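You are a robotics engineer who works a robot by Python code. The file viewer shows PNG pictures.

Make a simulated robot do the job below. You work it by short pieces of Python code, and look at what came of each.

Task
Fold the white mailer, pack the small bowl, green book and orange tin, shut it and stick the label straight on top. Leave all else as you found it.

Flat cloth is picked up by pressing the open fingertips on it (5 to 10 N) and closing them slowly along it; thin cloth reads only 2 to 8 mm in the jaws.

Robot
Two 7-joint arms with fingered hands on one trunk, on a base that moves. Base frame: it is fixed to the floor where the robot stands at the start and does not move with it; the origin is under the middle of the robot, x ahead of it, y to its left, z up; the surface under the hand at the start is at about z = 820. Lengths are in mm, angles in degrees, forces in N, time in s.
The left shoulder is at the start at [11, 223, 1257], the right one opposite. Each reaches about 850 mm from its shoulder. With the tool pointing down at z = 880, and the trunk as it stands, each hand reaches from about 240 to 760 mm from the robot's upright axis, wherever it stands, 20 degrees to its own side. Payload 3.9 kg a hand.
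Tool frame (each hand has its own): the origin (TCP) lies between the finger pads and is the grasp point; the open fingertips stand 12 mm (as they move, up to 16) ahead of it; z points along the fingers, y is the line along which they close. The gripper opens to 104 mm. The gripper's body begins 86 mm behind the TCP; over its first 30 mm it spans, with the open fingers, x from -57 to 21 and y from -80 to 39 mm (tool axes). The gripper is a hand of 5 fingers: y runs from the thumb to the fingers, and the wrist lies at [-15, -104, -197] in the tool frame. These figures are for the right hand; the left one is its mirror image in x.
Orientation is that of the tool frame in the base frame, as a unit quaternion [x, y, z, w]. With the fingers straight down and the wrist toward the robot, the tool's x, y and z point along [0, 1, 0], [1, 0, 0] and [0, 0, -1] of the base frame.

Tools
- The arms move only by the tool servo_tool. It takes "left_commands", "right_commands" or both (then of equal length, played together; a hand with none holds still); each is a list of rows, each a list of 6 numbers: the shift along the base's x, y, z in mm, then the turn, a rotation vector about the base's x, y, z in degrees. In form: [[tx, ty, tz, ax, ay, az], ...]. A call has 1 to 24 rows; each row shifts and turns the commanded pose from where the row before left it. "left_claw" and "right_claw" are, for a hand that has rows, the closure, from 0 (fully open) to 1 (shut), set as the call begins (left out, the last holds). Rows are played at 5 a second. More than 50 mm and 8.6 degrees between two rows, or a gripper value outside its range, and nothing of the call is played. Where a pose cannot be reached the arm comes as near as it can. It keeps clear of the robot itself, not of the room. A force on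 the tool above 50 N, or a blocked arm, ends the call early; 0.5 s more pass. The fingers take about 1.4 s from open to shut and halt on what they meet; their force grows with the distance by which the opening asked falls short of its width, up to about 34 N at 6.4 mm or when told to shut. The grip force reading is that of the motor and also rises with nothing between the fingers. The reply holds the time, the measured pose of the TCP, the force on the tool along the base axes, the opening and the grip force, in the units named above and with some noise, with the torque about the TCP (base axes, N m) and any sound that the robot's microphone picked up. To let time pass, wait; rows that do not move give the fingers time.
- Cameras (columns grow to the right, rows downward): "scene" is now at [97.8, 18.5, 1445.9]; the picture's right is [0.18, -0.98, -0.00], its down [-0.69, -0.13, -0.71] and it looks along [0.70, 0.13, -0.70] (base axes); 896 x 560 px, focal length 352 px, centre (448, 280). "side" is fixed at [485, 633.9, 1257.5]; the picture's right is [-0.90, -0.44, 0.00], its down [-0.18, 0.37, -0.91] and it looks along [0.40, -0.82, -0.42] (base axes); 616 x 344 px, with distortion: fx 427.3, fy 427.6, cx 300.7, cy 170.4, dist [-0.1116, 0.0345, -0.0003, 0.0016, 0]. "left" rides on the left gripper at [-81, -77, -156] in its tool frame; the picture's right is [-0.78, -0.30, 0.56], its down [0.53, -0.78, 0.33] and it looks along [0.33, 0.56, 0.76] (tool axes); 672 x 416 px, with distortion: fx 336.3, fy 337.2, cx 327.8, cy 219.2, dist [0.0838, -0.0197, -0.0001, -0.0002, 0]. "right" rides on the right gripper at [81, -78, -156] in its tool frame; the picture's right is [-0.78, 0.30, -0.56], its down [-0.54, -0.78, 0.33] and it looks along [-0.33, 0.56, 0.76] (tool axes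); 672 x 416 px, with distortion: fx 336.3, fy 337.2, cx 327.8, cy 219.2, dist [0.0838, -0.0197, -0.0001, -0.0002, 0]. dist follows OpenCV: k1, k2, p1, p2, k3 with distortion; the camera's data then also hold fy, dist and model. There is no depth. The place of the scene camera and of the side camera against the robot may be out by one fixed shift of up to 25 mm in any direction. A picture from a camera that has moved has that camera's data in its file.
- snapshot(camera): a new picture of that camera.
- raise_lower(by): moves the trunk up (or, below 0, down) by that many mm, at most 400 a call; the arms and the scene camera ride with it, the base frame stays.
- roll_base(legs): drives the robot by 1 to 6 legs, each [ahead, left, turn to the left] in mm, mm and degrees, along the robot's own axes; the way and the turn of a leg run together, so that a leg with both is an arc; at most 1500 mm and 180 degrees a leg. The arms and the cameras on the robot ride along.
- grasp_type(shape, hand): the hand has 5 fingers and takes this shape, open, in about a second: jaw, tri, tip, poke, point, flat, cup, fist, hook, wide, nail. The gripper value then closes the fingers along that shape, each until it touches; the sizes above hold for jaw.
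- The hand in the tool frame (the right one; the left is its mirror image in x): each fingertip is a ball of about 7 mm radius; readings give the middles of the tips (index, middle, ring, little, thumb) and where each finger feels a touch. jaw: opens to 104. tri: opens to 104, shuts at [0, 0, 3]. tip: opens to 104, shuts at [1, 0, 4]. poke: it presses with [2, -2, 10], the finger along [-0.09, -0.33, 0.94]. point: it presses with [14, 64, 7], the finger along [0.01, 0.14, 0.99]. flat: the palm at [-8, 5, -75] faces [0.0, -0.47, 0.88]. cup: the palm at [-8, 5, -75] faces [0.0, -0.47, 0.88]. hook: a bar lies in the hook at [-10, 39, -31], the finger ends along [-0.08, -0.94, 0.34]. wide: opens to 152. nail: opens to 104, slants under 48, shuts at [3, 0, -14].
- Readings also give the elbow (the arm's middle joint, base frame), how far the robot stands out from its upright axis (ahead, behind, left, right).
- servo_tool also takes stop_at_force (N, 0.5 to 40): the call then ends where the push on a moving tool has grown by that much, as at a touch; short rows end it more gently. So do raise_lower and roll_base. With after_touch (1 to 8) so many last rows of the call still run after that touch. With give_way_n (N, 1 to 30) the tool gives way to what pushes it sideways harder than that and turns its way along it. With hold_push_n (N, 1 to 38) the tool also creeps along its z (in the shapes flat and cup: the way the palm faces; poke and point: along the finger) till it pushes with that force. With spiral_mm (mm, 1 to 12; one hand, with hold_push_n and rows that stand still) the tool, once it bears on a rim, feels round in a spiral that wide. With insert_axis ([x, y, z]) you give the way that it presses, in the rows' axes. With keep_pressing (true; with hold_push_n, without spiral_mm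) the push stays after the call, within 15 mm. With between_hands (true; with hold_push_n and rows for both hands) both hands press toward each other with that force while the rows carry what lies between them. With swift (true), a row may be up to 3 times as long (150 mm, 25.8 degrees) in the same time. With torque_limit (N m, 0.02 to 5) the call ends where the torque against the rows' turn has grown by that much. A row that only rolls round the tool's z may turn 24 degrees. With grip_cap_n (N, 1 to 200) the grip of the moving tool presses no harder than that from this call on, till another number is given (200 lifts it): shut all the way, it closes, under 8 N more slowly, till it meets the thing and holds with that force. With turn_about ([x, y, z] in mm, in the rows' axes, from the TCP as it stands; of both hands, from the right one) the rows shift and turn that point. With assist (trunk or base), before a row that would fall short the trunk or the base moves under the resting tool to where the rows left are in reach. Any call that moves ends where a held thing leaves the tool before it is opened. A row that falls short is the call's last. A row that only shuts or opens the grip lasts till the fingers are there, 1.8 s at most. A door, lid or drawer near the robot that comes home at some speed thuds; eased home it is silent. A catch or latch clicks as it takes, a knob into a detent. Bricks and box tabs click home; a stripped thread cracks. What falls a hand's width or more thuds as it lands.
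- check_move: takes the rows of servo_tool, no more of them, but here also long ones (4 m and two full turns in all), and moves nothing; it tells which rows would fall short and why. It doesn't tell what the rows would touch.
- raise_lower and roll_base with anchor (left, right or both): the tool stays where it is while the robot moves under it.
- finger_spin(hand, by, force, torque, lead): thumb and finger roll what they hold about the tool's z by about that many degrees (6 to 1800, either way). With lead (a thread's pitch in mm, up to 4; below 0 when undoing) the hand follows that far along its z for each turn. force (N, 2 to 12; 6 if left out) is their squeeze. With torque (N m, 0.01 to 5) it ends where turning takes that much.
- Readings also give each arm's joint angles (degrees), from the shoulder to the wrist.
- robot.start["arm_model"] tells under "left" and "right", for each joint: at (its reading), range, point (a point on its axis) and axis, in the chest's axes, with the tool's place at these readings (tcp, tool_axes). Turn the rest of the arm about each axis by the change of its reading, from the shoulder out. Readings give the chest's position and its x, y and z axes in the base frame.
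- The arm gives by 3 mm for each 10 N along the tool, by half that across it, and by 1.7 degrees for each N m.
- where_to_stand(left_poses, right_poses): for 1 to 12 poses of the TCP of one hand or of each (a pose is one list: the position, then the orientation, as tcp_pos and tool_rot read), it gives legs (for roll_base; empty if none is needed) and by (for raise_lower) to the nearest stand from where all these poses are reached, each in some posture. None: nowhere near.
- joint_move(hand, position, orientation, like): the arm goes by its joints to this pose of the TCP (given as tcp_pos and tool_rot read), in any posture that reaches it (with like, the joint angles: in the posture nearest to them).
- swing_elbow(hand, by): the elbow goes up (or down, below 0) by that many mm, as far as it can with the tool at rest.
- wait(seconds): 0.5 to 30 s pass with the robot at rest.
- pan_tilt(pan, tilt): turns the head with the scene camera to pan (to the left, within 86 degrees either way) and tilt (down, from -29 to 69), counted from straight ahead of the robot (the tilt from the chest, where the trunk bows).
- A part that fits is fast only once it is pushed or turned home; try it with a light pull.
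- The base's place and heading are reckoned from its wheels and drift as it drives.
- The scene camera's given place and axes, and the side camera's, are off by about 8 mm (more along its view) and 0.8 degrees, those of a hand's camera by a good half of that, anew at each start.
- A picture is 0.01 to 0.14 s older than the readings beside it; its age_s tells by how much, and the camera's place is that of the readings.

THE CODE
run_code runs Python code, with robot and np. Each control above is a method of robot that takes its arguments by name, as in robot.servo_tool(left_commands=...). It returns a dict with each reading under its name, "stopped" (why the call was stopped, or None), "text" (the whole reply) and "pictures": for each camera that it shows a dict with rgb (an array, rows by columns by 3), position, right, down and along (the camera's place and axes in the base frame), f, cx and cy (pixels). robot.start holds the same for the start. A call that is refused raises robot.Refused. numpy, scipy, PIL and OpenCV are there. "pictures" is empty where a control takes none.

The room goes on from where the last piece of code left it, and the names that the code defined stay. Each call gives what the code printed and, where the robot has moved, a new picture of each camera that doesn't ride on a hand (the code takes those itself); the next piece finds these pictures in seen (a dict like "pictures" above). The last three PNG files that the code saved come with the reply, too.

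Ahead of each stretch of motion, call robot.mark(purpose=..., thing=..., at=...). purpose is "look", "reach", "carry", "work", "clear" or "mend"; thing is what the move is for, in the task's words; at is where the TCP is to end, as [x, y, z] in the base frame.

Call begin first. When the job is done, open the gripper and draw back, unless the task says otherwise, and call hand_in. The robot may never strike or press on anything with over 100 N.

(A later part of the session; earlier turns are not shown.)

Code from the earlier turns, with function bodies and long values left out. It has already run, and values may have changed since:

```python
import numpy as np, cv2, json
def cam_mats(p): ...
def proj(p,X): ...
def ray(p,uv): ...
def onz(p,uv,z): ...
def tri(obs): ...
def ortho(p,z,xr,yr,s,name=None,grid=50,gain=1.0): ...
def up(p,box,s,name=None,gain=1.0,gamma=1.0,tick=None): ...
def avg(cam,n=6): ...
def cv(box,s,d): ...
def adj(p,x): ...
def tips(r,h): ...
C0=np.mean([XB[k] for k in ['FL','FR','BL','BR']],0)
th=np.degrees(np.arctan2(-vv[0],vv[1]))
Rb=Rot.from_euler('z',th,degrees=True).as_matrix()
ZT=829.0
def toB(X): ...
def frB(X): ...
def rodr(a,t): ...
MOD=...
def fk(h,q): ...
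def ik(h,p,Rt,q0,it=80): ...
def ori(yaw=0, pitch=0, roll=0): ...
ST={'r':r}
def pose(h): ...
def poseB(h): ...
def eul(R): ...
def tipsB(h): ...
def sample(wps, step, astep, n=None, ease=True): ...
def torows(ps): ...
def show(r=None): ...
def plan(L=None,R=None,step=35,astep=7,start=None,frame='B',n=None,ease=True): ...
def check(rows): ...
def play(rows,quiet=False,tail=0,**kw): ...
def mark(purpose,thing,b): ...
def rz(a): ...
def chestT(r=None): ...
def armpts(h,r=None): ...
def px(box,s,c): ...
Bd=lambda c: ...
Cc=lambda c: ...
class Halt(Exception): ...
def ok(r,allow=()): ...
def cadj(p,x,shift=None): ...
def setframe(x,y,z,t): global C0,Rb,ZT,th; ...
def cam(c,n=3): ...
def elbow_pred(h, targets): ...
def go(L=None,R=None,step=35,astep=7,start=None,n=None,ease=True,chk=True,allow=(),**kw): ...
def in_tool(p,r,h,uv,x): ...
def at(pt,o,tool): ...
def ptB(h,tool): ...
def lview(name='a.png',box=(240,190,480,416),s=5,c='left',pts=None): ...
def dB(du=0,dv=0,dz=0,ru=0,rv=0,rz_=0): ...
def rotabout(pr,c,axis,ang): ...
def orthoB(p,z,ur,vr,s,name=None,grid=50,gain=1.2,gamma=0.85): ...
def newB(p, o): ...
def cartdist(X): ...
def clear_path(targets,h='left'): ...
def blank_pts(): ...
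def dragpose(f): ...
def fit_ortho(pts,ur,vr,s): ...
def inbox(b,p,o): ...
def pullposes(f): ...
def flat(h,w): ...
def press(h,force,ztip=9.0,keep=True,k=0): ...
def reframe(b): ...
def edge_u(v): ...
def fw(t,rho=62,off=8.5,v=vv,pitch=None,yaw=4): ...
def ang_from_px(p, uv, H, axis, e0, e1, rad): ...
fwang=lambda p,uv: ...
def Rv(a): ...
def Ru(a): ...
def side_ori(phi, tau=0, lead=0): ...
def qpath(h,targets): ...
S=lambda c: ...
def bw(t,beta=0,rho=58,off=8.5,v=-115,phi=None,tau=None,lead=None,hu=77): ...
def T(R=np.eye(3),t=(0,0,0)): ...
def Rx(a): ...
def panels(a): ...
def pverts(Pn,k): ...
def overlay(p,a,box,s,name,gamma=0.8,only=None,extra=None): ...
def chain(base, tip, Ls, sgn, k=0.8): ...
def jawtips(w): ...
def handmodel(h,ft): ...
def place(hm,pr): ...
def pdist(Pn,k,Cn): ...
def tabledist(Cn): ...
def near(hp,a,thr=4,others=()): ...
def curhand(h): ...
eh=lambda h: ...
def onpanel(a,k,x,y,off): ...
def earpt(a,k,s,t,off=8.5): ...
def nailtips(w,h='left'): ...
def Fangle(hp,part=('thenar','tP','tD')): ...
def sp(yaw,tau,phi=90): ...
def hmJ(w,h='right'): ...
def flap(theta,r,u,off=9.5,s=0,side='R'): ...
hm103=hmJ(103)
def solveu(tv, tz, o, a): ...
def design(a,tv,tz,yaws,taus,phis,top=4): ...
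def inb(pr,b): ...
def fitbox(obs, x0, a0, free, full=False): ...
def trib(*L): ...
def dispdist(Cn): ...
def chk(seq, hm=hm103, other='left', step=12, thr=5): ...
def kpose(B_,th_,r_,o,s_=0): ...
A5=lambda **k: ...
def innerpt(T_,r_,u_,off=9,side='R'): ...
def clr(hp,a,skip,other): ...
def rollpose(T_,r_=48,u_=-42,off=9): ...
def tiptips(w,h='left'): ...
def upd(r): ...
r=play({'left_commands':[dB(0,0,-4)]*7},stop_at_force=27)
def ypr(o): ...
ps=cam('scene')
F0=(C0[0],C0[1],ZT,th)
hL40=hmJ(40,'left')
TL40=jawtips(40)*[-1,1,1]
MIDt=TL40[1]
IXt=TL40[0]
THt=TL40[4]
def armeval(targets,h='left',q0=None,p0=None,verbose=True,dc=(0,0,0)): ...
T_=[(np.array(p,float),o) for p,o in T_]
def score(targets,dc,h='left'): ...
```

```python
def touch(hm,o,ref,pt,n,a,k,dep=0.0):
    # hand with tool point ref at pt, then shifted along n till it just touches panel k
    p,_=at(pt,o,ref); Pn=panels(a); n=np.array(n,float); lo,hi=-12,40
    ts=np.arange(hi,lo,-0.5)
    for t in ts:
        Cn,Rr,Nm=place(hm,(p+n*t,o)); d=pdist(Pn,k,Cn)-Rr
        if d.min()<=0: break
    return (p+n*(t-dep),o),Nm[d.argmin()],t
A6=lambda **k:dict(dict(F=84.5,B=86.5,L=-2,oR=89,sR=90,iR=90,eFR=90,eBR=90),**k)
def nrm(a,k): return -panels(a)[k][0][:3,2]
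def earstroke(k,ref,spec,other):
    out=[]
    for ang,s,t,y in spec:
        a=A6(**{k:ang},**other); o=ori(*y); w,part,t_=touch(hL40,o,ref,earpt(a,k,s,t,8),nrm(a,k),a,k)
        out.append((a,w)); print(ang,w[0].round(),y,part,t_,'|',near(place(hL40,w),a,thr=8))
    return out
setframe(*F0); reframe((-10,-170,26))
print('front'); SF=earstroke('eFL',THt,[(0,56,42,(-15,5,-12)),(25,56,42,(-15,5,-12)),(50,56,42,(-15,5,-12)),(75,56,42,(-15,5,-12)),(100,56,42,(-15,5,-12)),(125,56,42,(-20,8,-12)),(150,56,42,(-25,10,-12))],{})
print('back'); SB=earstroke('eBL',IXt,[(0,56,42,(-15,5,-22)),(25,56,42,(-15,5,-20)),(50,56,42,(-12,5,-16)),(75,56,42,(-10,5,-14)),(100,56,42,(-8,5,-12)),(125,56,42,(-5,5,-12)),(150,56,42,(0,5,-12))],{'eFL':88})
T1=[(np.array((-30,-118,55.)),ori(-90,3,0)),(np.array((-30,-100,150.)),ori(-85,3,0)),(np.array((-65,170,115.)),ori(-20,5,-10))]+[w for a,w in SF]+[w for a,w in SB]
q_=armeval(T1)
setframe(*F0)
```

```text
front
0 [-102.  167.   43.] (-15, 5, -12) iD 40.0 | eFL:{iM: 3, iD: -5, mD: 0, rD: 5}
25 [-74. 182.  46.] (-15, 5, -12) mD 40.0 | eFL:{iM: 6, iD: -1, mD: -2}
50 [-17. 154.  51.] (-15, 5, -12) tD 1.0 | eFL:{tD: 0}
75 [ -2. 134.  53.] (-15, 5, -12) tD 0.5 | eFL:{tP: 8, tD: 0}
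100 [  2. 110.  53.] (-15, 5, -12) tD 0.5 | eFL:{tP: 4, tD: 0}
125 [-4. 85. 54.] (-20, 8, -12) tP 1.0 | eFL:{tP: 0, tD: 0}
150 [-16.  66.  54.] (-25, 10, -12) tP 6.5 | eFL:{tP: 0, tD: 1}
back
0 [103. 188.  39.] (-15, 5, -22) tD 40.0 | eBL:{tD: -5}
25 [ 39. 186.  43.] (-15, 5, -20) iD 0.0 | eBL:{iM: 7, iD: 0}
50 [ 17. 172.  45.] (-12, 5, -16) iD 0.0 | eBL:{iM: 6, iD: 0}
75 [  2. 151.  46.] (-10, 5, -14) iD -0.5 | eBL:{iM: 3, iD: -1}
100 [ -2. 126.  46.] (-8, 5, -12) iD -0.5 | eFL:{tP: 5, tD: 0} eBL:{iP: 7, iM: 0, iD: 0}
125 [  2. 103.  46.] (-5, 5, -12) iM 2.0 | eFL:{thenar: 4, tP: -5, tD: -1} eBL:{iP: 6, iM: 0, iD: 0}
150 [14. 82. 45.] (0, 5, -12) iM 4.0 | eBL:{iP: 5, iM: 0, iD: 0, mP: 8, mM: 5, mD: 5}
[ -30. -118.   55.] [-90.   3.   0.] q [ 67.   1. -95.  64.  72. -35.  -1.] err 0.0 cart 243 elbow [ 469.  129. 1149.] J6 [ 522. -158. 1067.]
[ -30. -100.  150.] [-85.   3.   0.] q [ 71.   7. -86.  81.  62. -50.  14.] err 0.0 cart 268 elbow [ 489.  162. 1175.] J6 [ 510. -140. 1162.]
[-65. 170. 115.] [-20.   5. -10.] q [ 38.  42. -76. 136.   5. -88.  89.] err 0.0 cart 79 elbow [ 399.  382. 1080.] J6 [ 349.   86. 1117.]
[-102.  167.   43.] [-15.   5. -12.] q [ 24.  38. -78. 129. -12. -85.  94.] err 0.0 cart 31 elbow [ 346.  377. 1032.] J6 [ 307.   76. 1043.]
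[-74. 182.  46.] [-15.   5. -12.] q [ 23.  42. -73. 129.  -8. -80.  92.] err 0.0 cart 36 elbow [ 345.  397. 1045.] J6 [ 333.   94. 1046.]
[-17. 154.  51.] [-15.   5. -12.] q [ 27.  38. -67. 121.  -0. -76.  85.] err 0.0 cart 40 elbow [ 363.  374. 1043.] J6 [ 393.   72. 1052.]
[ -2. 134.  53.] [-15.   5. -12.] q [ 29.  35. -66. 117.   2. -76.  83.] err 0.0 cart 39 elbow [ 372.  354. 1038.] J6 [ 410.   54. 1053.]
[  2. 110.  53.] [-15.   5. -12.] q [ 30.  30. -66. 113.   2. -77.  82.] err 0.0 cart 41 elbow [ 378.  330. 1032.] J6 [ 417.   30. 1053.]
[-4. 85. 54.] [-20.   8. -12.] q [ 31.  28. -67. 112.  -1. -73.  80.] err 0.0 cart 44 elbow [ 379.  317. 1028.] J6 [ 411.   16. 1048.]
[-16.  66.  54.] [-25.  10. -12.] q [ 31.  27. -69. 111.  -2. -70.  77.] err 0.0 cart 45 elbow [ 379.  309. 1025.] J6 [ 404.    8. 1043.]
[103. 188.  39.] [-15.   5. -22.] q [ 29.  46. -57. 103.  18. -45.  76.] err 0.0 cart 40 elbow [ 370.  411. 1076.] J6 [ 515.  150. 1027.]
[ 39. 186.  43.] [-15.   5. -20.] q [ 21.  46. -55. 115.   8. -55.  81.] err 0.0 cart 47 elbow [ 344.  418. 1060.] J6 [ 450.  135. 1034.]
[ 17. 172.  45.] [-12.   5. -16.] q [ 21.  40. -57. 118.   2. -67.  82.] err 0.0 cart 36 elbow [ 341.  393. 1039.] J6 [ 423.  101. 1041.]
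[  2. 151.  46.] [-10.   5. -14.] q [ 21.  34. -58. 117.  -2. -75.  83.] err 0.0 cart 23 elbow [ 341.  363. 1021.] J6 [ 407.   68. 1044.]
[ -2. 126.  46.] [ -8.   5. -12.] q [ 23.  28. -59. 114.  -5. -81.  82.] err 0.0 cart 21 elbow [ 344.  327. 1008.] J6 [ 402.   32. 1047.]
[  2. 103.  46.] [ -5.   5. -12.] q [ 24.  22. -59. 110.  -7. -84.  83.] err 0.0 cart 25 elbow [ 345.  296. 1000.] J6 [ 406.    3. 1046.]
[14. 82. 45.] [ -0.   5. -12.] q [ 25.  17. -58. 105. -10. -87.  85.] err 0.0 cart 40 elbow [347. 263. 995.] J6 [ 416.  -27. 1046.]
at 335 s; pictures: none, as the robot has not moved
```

```python
def touch(hm,o,ref,pt,n,a,k,dep=0.0,parts=None,hi=40):
    p,_=at(pt,o,ref); Pn=panels(a); n=np.array(n,float)
    sel=np.array([parts is None or nm.startswith(parts) and nm not in('palm',) for nm in hm[2]]); ks=[k] if isinstance(k,str) else k
    for t in np.arange(hi,-12,-0.5):
        Cn,Rr,Nm=place(hm,(p+n*t,o)); d=np.min([pdist(Pn,kk,Cn[sel]) for kk in ks],0)-Rr[sel]
        if d.min()<=0: break
    return (p+n*(t-dep),o),np.array(Nm)[sel][d.argmin()],t
def earstroke(k,ref,spec,other,parts,v=True):
    out=[]
    for ang,s,t,y in spec:
        a=A6(**{k:ang},**other); o=ori(*y); w,part,t_=touch(hL40,o,ref,earpt(a,k,s,t,8),nrm(a,k),a,k,parts=parts,hi=15)
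        out.append((a,w))
        if v: print(ang,w[0].round(),y,part,t_,'|',near(place(hL40,w),a,thr=8))
    return out
specF=[(0,54,42,(-15,5,-12)),(25,54,42,(-15,5,-12)),(50,55,42,(-15,5,-12)),(75,55,42,(-15,5,-12)),(100,55,42,(-15,5,-12)),(125,55,42,(-20,8,-12)),(150,55,42,(-25,10,-12))]
specB=[(0,55,42,(-15,5,-22)),(25,55,42,(-15,5,-20)),(50,55,42,(-12,5,-16)),(75,55,42,(-10,5,-14)),(100,55,42,(-8,5,-12)),(125,55,42,(-5,5,-12)),(150,55,42,(0,5,-12))]
setframe(*F0); reframe((-10,-170,26))
SF=earstroke('eFL',THt,specF[:2],{},('t',)); SB=earstroke('eBL',IXt,specB[:2],{'eFL':88},('i','m','r','l'))
def flapstroke(spec,v=True):
    out=[]
    for th_,T,r_,u_,y in spec:
        pt,a=innerpt(T,r_,u_,8,'L'); a=A6(eFL=90,eBL=90,**dict(a,oL=th_)); pt=onpanel(a,'inL',r_,-u_,8); o=ori(*y)
        w,part,t_=touch(hL40,o,IXt,pt,nrm(a,'inL'),a,'inL',parts=('i','m','r','l'),hi=45)
        out.append((a,w)); tip=w[0]+w[1]@IXt; thb=w[0]+w[1]@THt
        if v: print(th_,T,w[0].round(),y,part,t_,'ix',tip.round(),'th',thb.round(),'|',near(place(hL40,w),a,thr=8))
    return out
specS=[(0,0,48,-10,(-25,5,-50)),(15,0,48,-10,(-25,5,-50)),(30,0,47,-10,(-28,8,-48)),(50,0,44,-12,(-40,18,-38)),(70,0,40,-14,(-60,28,-22)),(90,0,36,-16,(-80,32,-8)),(90,30,35,-17,(-88,28,-2)),(90,60,33,-17,(-90,20,0)),(90,90,32,-17,(-90,10,0)),(90,115,33,-17,(-90,3,0)),(90,140,42,-17,(-90,0,0)),(90,152,58,-17,(-90,0,0))]
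SS=flapstroke(specS)
armeval([at((-10,305,40),ori(-25,5,-45),IXt)]+[w for a,w in SS],q0=q_,p0=(frB(T1[-1][0]),Rb@T1[-1][1]))
setframe(*F0)
```

```text
0 [-62. 165.  47.] (-15, 5, -12) tD 0.5 | eFL:{tP: 8, tD: 0}
25 [-39. 164.  49.] (-15, 5, -12) tD 0.5 | eFL:{tD: 0}
0 [ 63. 187.  41.] (-15, 5, -22) iD -0.5 | eBL:{iM: 6, iD: -1, mD: 5}
25 [ 40. 185.  43.] (-15, 5, -20) iD 0.0 | eBL:{iM: 7, iD: 0}
0 0 [-31. 270. -42.] (-25, 5, -50) iP 30.5 ix [-10. 252. -38.] th [-57. 279. -46.] | inL:{iP: 0, iM: 3}
15 0 [-31. 272.   4.] (-25, 5, -50) iP 20.0 ix [-10. 255.   8.] th [-57. 282.  -0.] | inL:{iP: 0, iM: 0}
30 0 [-30. 262.  44.] (-28, 8, -48) iP 12.5 ix [-10. 244.  49.] th [-55. 273.  38.] | inL:{iP: 0, iM: 0, iD: 6}
50 0 [-27. 236.  80.] (-40, 18, -38) iM 8.0 ix [-12. 215.  90.] th [-47. 251.  70.] | inL:{iP: 1, iM: 0, iD: 2}
70 0 [-20. 197. 103.] (-60, 28, -22) iM 3.5 ix [-14. 173. 115.] th [-33. 217.  88.] | inL:{iP: 3, iM: 0, iD: 0, mP: 6, mM: 4, mD: 4}
90 0 [-14. 152. 110.] (-80, 32, -8) mM 0.0 ix [-16. 128. 122.] th [-18. 174.  93.] | inL:{iM: 1, iD: 0, mM: 0, mD: 0, rM: 2, rD: 2}
90 30 [-12. 131. 110.] (-88, 28, -2) mD 0.5 ix [-17. 106. 120.] th [-13. 154.  95.] | inL:{iD: 0, mM: 7, mD: 0, rD: 3}
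90 60 [-11. 115. 100.] (-90, 20, 0) mD 0.0 ix [-17.  89. 106.] th [-11. 140.  88.] | inL:{iD: 0, mD: 0, rD: 3}
90 90 [-11. 107.  86.] (-90, 10, 0) mD 0.0 ix [-17.  81.  87.] th [-11. 134.  79.] | outL:{tD: 6} stripL:{tD: 6} inL:{iD: 0, mD: 0, rD: 4}
90 115 [-11. 106.  73.] (-90, 3, 0) mD 0.0 ix [-17.  79.  70.] th [-11. 134.  69.] | eFL:{tD: 7} outL:{tD: 5} inL:{iD: 0, mD: 0, rD: 4}
90 140 [-11. 106.  54.] (-90, 0, 0) iD 0.0 ix [-17.  80.  50.] th [-11. 134.  51.] | eFL:{tD: 7} outL:{tD: 5} inL:{iD: 0, mD: 0, rD: 3}
90 152 [-11. 105.  33.] (-90, 0, 0) iD 0.0 ix [-17.  78.  30.] th [-11. 133.  31.] | eFL:{tD: 6} outL:{tD: 4} inL:{iD: 0, mD: 0, rD: 3}
[-31. 322.  36.] [-25.   5. -45.] q [-14.  72. -36. 110.   9.   7.  91.] err 0.0 cart 3 elbow [ 263.  529. 1164.] J6 [411. 344. 976.]
[-31. 270. -42.] [-25.   5. -50.] q [  1.  56. -52.  92.   7.  13.  89.] err 0.0 cart -13 elbow [ 277.  478. 1083.] J6 [421. 301. 884.]
[-31. 272.   4.] [-25.   5. -50.] q [ -0.  62. -50. 102.  11.   8.  89.] err 0.0 cart -0 elbow [ 279.  499. 1113.] J6 [421. 304. 930.]
[-30. 262.  44.] [-28.   8. -48.] q [  2.  67. -50. 109.  11.   5.  88.] err 0.0 cart 29 elbow [ 288.  508. 1135.] J6 [426. 295. 969.]
[-27. 236.  80.] [-40.  18. -38.] q [ 14.  69. -58. 115.   7.   2.  82.] err 0.0 cart 48 elbow [ 313.  505. 1151.] J6 [ 439.  270. 1008.]
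[-20. 197. 103.] [-60.  28. -22.] q [ 35.  67. -76. 115.  -1.   3.  75.] err 0.0 cart 91 elbow [ 356.  486. 1162.] J6 [ 463.  235. 1031.]
[-14. 152. 110.] [-80.  32.  -8.] q [ 53.  60. -91. 110.  -9.   7.  72.] err 0.0 cart 125 elbow [ 403.  451. 1168.] J6 [ 494.  192. 1039.]
[-12. 131. 110.] [-88.  28.  -2.] q [  67.   55. -105.  109.  -12.    4.   76.] err 0.0 cart 176 elbow [ 439.  422. 1195.] J6 [ 507.  162. 1055.]
[-11. 115. 100.] [-90.  20.   0.] q [  83.   46. -122.  109.   -8.   -2.   81.] err 0.0 cart 219 elbow [ 477.  376. 1238.] J6 [ 511.  127. 1070.]
[-11. 107.  86.] [-90.  10.  -0.] q [  95.   34. -135.  107.    2.   -6.   83.] err 0.0 cart 269 elbow [ 503.  314. 1287.] J6 [ 515.   91. 1082.]
[-11. 106.  73.] [-90.   3.   0.] q [  99.   25. -142.  105.   12.   -7.   81.] err 0.0 cart 301 elbow [ 510.  267. 1312.] J6 [ 517.   67. 1085.]
[-11. 106.  54.] [-90.  -0.   0.] q [  98.   21. -144.  102.   16.   -7.   80.] err 0.0 cart 315 elbow [ 512.  246. 1308.] J6 [ 518.   57. 1071.]
[-11. 105.  33.] [-90.  -0.   0.] q [  94.   22. -143.   99.   17.   -7.   76.] err 0.0 cart 308 elbow [ 514.  246. 1286.] J6 [ 518.   56. 1051.]
at 335 s; pictures: none, as the robot has not moved
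```

```python
aC=A6()
RW=[((100,-150,76),ori(-4.6,-9.8,71)),((92,-205,92),ori(-2,-8,63)),((20,-320,165),ori(20,-3,35)),((-90,-400,190),ori(40,0,10))]
RW=[(np.array(p,float),o) for p,o in RW]
chk([(aC,poseB('right'))]+[(aC,w) for w in RW],hm=hm103,other=None,step=15)
qpath('right',RW)
GOAL=(-15,-180,24)
def moved(w,g,f=1.0):
    R=rz(g[2]*f); return (R@w[0]+np.array([g[0]*f,g[1]*f,0]),R@w[1])
LG=(np.array([-20,-117.5,55.]),ori(-90,2,0))
for f in (0,.5,1):
    w=moved(LG,GOAL,f); hp=place(hL40,w); print(w[0].round(),near(hp,None,others=[place(hmJ(50),RW[-1])]),'disp',(dispdist(hp[0])-hp[1]).min().round())
Pn=panels(aC); V=np.vstack([pverts(Pn,k) for k in Pn]); Vm=V@rz(GOAL[2]).T+[GOAL[0],GOAL[1],0]; print('box-disp',dispdist(Vm).min().round(),'bowl',np.linalg.norm(Vm[:,:2]-[240,-276],axis=1).min().round())
check(plan(R=RW,n=20))
```

```text
[ 100. -122.   70.] eBR:{tD: -5} outR:{tD: -5} stripR:{tD: -8} inR:{tD: -8} 
[ 100. -136.   73.] eBR:{tD: 4} outR:{tD: 0} stripR:{tD: 0} 
[ 100. -150.   76.] q [ 28.  19. -36.  69.  83. -27.  29.] err 0.0 elbow [-281. -460.  190.] J6 [  -9. -333.  143.]
[  92. -205.   92.] q [ 29.  28. -36.  76.  80. -33.  32.] err 0.0 elbow [-282. -509.  209.] J6 [  -7. -384.  182.]
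[  20. -320.  165.] q [ 35.  50. -37.  96.  83. -57.  18.] err 0.0 elbow [-295. -611.  291.] J6 [ -28. -471.  323.]
[ -90. -400.  190.] q [ 24.  77. -32. 121.  85. -53.   1.] err 0.0 elbow [-380. -687.  389.] J6 [-139. -505.  382.]
[ -20. -118.   55.]  disp 219.0
[  -3. -209.   55.]  disp 131.0
[  15. -295.   55.]  disp 47.0
box-disp 70.0 bowl 102.0
CHECK: every row is in reach
right fingertips at the last pose, as now bent (base frame): [[435.0, -315.0, 1008.0], [440.0, -331.0, 1004.0], [447.0, -346.0, 1004.0], [451.0, -365.0, 1021.0], [326.0, -358.0, 1009.0]]
at 335 s; pictures: scene, side
```

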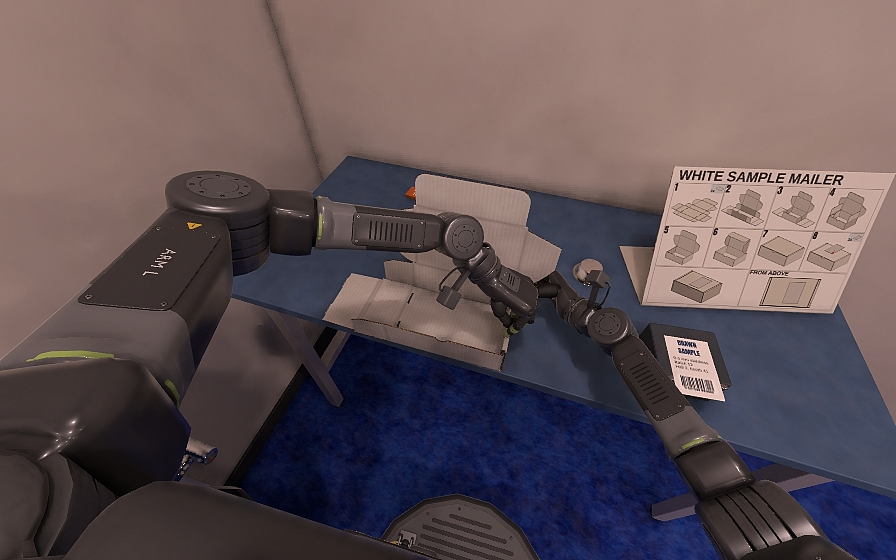

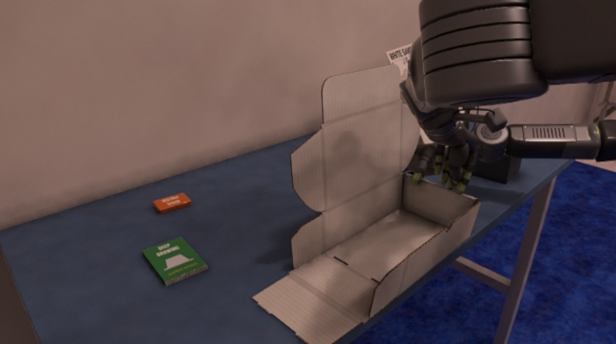

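```python
RW=[((100,-111,82),ori(-4.6,-9.8,72)),((100,-160,86),ori(-4.6,-9.8,70)),((92,-210,98),ori(-2,-8,62)),((20,-320,165),ori(20,-3,35)),((-90,-390,190),ori(40,0,10))]
RW=[(np.array(p,float),o) for p,o in RW]
chk([(aC,w) for w in RW],hm=hm103,other=None,step=15)
cl=lambda w:float(1-w/103.6)
mark('reach','white mailer: right wall, to turn the box',LG[0])
r1=plan(L=[((-28,-118.5,99),ori(-90,3,0))],R=RW[:1],n=2,ease=False)
r2=plan(L=[((-24,-117.5,92),ori(-90,2,0)),LG],R=RW[1:],start={'left':((-28,-118.5,99),ori(-90,3,0)),'right':RW[0]},step=35,astep=7)
rows={k:r1[k]+r2[k] for k in r1}; print(len(rows['left_commands']))
ok(play(rows,left_claw=cl(40)))
pl=lview('a.png',box=(200,200,600,416),s=3)
```

```text
[ 100. -123.   83.] stripR:{tD: 4} inR:{tD: 5} 
16
t 339.3 stopped None
l B [ -21.8 -117.5   54.2] ypr [-90.3   2.   -0.2] F [ 0.9  0.3 -0.5] M [-0.01 -0.01  0.  ] w 39.6 g 0.1 jaw
r B [ -91.3 -392.   189.2] ypr [40.1  0.2 10.2] F [-0.8 -0.4  0.9] M [ 0.    0.02 -0.04] w 103.8 g 0.1 jaw
  | left joints allow a turn about the tool's z of: [120.0, -20.0]
  | right joints allow a turn about the tool's z of: [140.0, -190.0]
  | stops so far: 2
at 339 s; pictures: scene, side, a.png
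```

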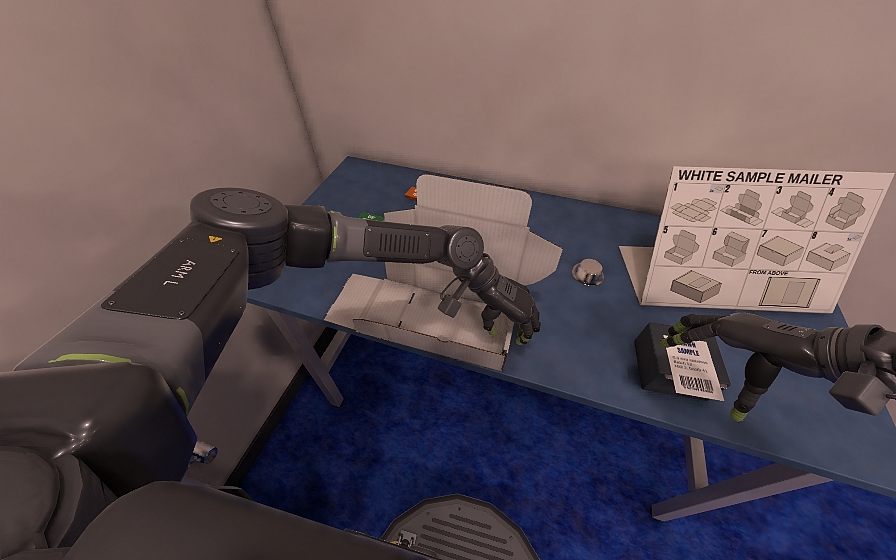

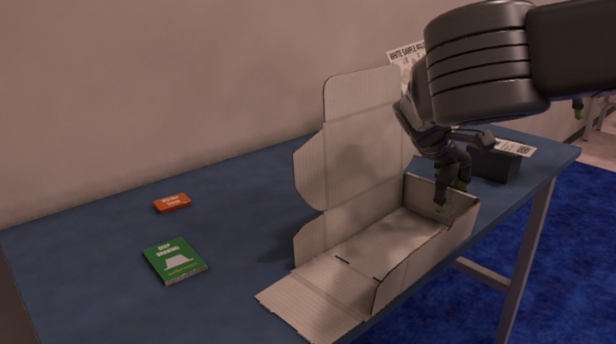

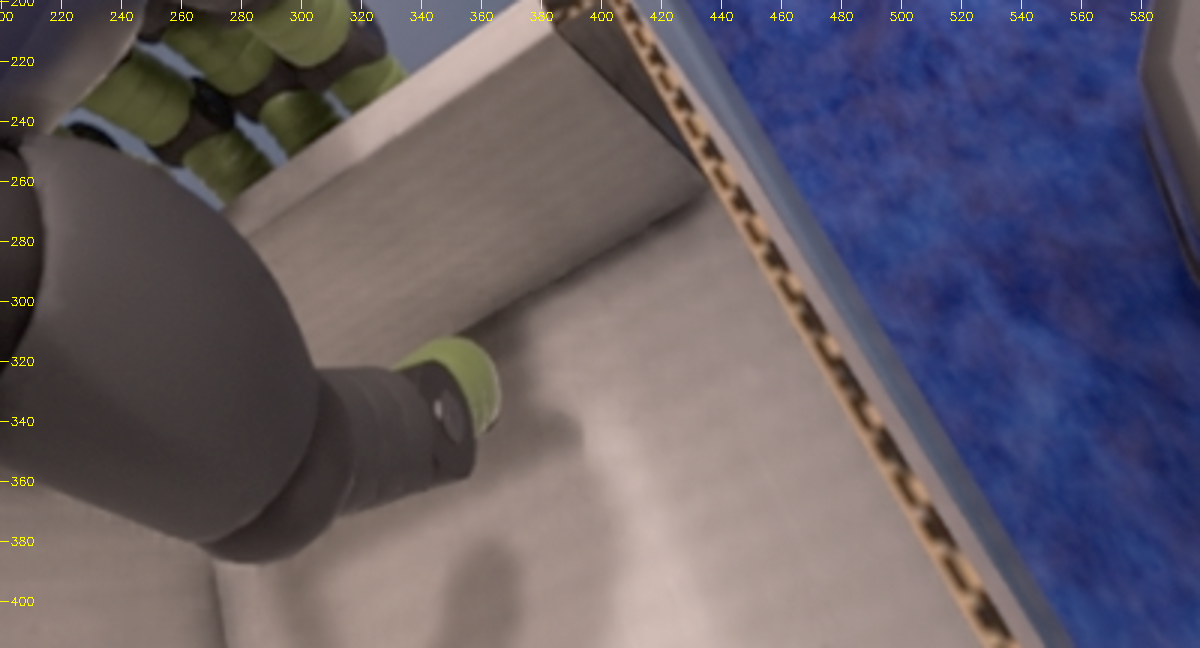

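```python
mark('carry','white mailer: turn it so the left flap overhangs',moved(LG,GOAL)[0])
ok(play({'left_commands':[dB(1.5,-2,0)]},left_claw=1.0,grip_cap_n=8))
print(tipsB('left').round(1))
pl=lview('a.png',box=(200,120,600,416),s=3)
```

```text
t 340.0 stopped None
l B [ -18.9 -119.2   54.4] ypr [-90.4   2.   -0.3] F [-0.4  0.1  0.3] M [-0.01 -0.    0.02] w 26.0 g 0.1 jaw
r B [ -91.2 -392.   189.1] ypr [40.1  0.2 10.2] F [-0.4  0.8 -0.9] M [-0.01 -0.01 -0.03] w 103.8 g 0.1 jaw
  | left joints allow a turn about the tool's z of: [120.0, -20.0]
  | stops so far: 2
[[ -25.6 -139.1   51. ]
 [  -8.2 -138.1   51.2]
 [   8.3 -137.7   54.1]
 [  23.4 -140.2   67.6]
 [ -19.   -98.6   51.1]]
at 341 s; pictures: scene, side, a.png
```

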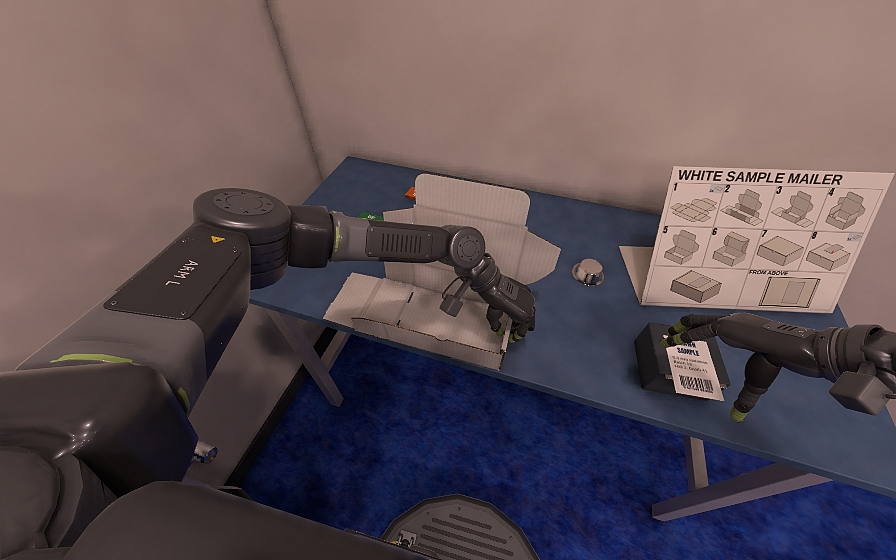

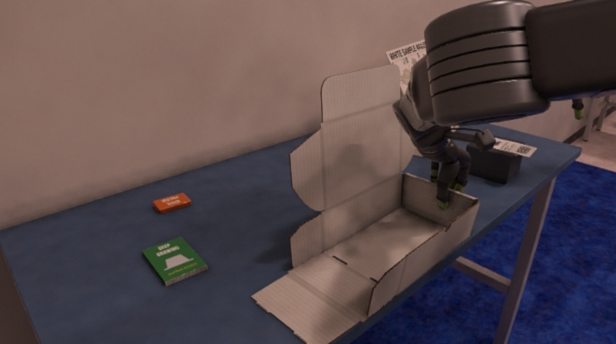

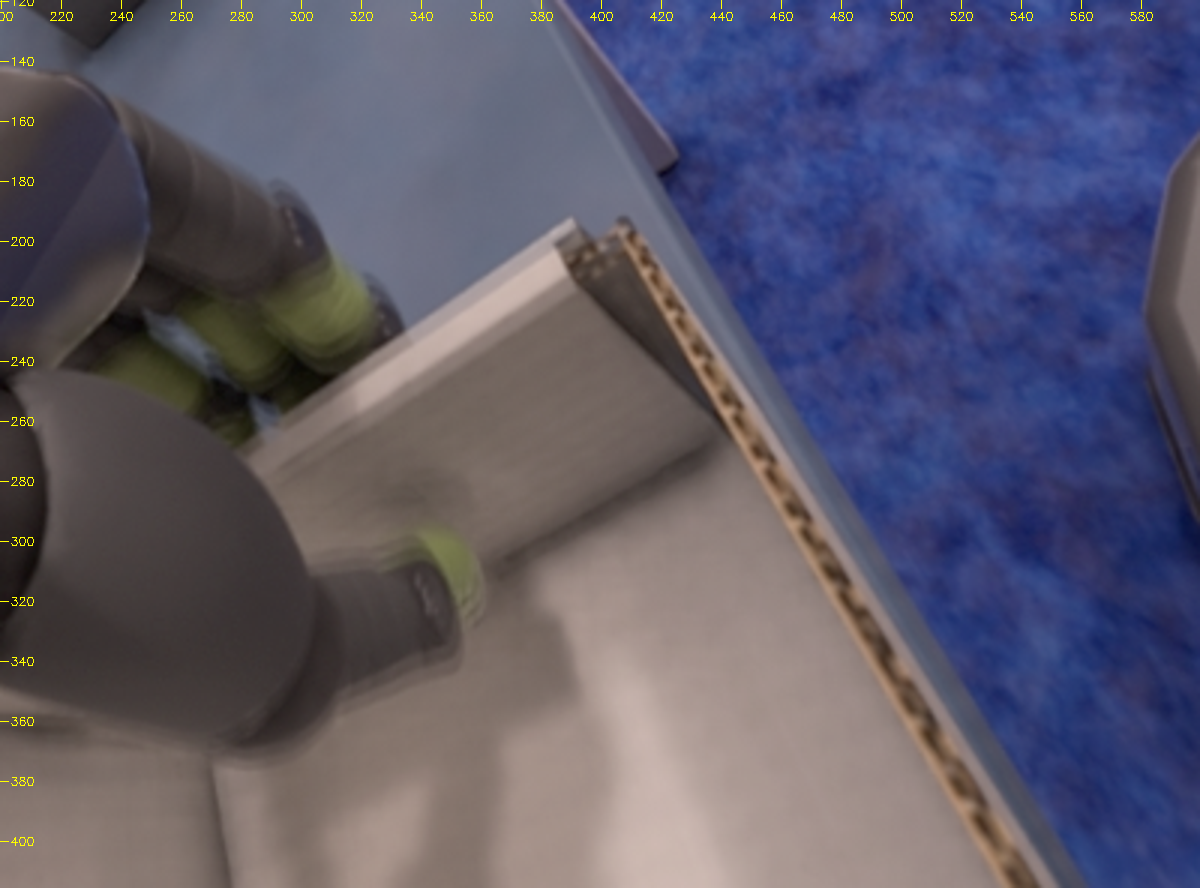

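```python
r=robot.snapshot('left'); print(r['text'][:600])
pl=lview('a.png',box=(200,120,600,416),s=3)
ps=cam('scene'); overlay(ps,aC,(300,160,600,400),4,'b.png')
```

```text
Traceback (most recent call last):
  File "code145", line 1, in <module>
    r=robot.snapshot('left'); print(r['text'][:600])
TypeError: Robot.__getattr__.<locals>.call() takes 0 positional arguments but 1 was given
at 341 s; pictures: none, as the robot has not moved
```

```python
r=robot.snapshot(camera='left'); print(r['text'][:600]); upd(r); show(ST['r'])
pl=lview('a.png',box=(200,120,600,416),s=3)
ps=cam('scene'); overlay(ps,aC,(300,160,600,400),4,'b.png')
```

```text
taken
t 340.0 stopped None
l B [ -18.9 -119.2   54.4] ypr [-90.4   2.   -0.3] F [-0.4  0.1  0.3] M [-0.01 -0.    0.02] w 26.0 g 0.1 jaw
r B [ -91.2 -392.   189.1] ypr [40.1  0.2 10.2] F [-0.4  0.8 -0.9] M [-0.01 -0.01 -0.03] w 103.8 g 0.1 jaw
  | left joints allow a turn about the tool's z of: [120.0, -20.0]
  | stops so far: 2
at 341 s; pictures: a.png, b.png
```

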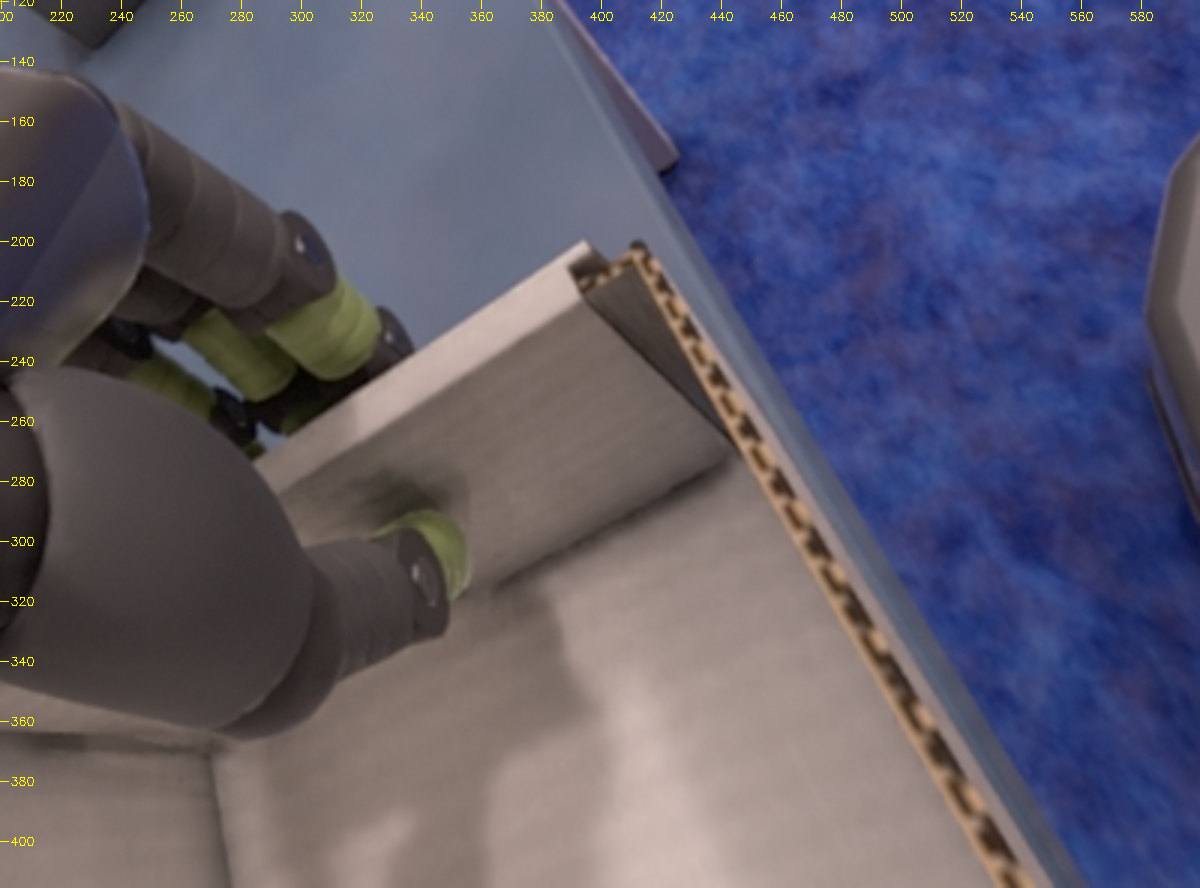

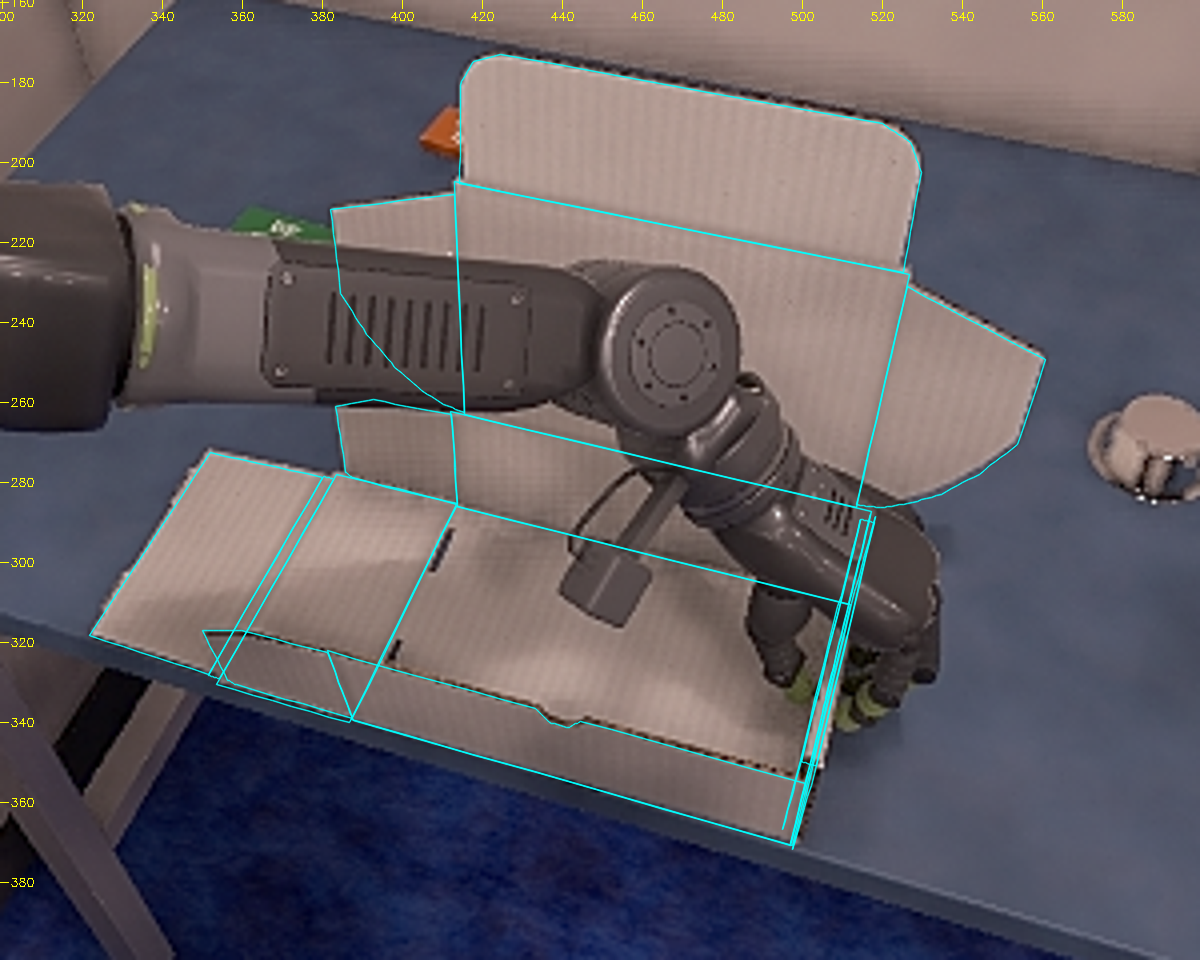

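```python
LG=(np.array([-21,-117.7,54.4]),poseB('left')[1])
go(L=[moved(LG,GOAL,f) for f in (.25,.5,.75,1)],step=22,astep=4)
print(tipsB('left').round(1))
reframe(GOAL)
ps=cam('scene'); overlay(ps,aC,(380,160,680,420),4,'b.png')
pl=cam('left'); overlay(pl,aC,(200,120,600,416),3,'a.png',gamma=0.6,only=['front','inR','outR','stripR','back','base'])
```

```text
t 343.2 stopped None
l B [  10.2 -295.3   54.9] ypr [-66.8   1.6  -0. ] F [0.3 0.5 0.5] M [ 0.01 -0.02  0.  ] w 4.8 g 7.9 jaw
r B [ -91.2 -392.   189.1] ypr [40.1  0.2 10.2] F [0.8 0.4 0.6] M [-0.01 -0.    0.01] w 103.8 g 0.0 jaw
  | left_touch: [[-6.6, 2.6, 4.5], [9.9, 1.8, 4.2], [26.5, 0.7, -0.3], -, [-0.2, -7.1, 2.6]]
  | left joints allow a turn about the tool's z of: [0.0, 0.0]
  | stops so far: 2
[[   8.2 -305.6   51.8]
 [  23.2 -298.3   51.1]
 [  38.8 -290.8   54.1]
 [  51.2 -284.5   67.5]
 [   5.3 -284.1   52.2]]
at 343 s; pictures: scene, side, b.png, a.png
```

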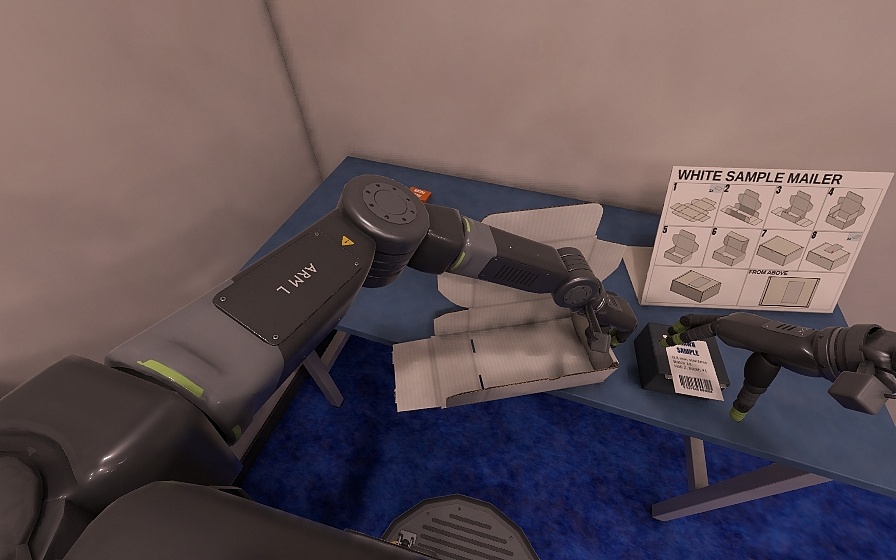

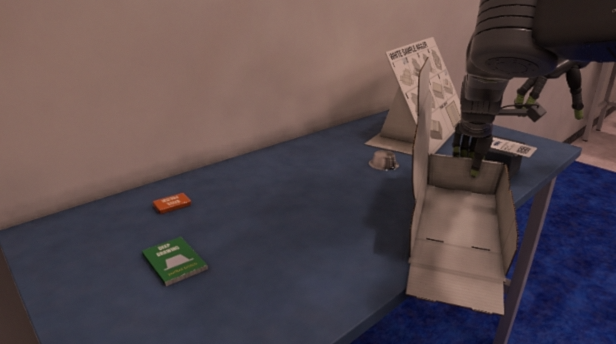

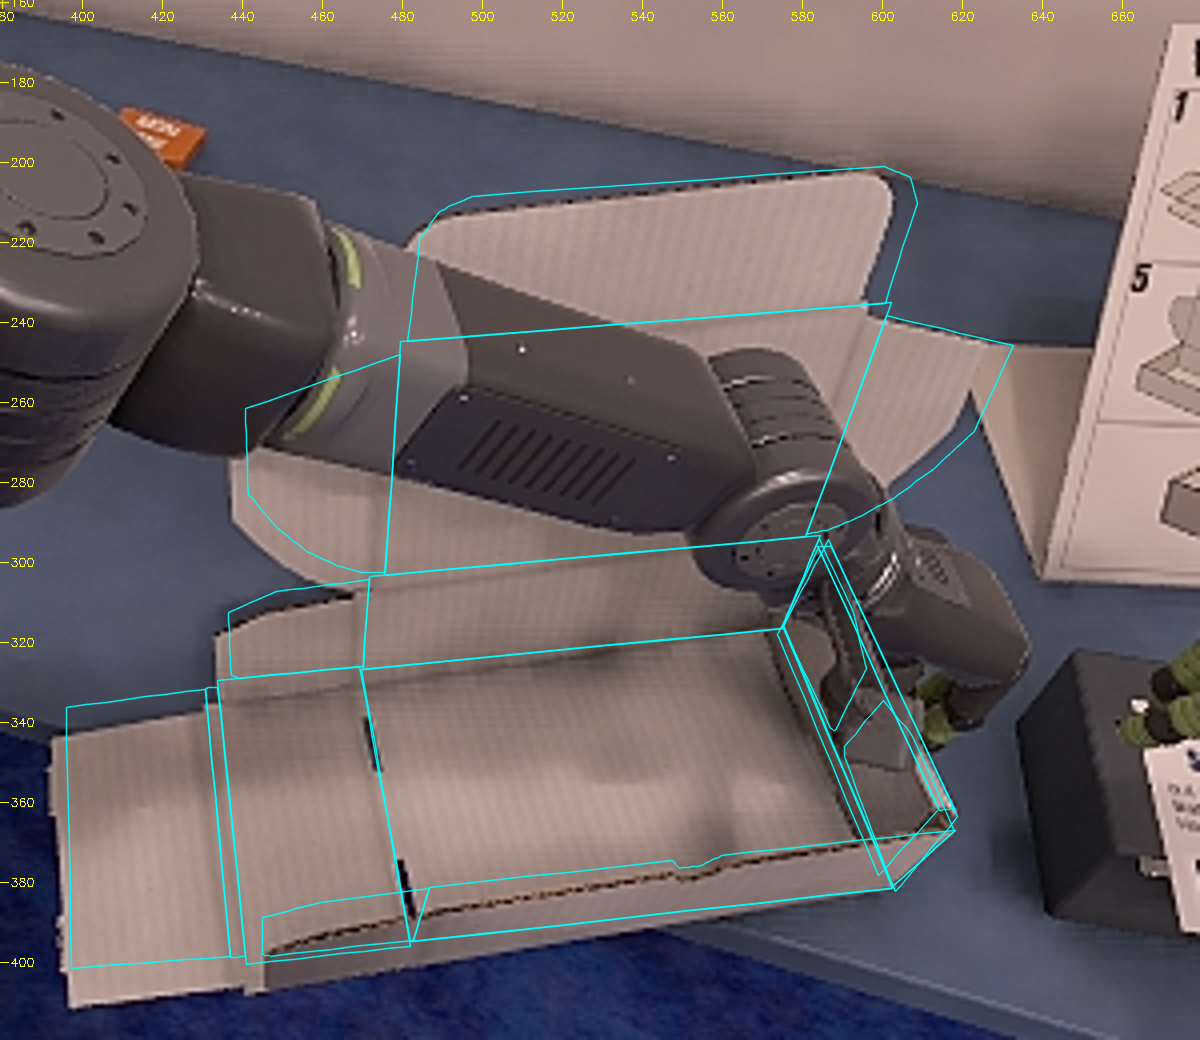

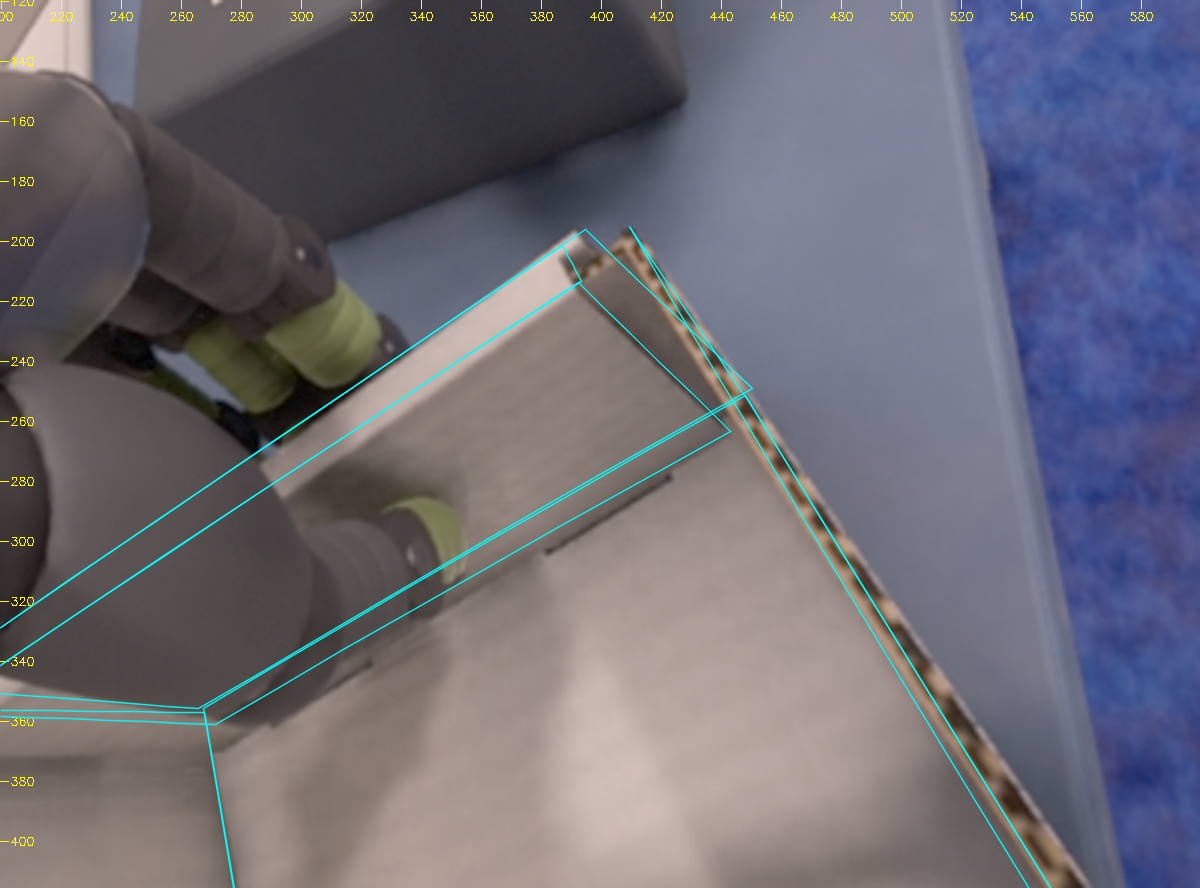

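```python
up(ps,(380,280,640,420),4.5,'a.png',gamma=0.9,tick=20)
pd=cam('side'); up(pd,(380,140,540,330),5,'b.png',gamma=0.8,tick=20)
pl=cam('left',6); up(pl,(250,170,480,400),4.5,'c.png',gamma=0.7,tick=20)
```

```text
at 343 s; pictures: a.png, b.png, c.png
```

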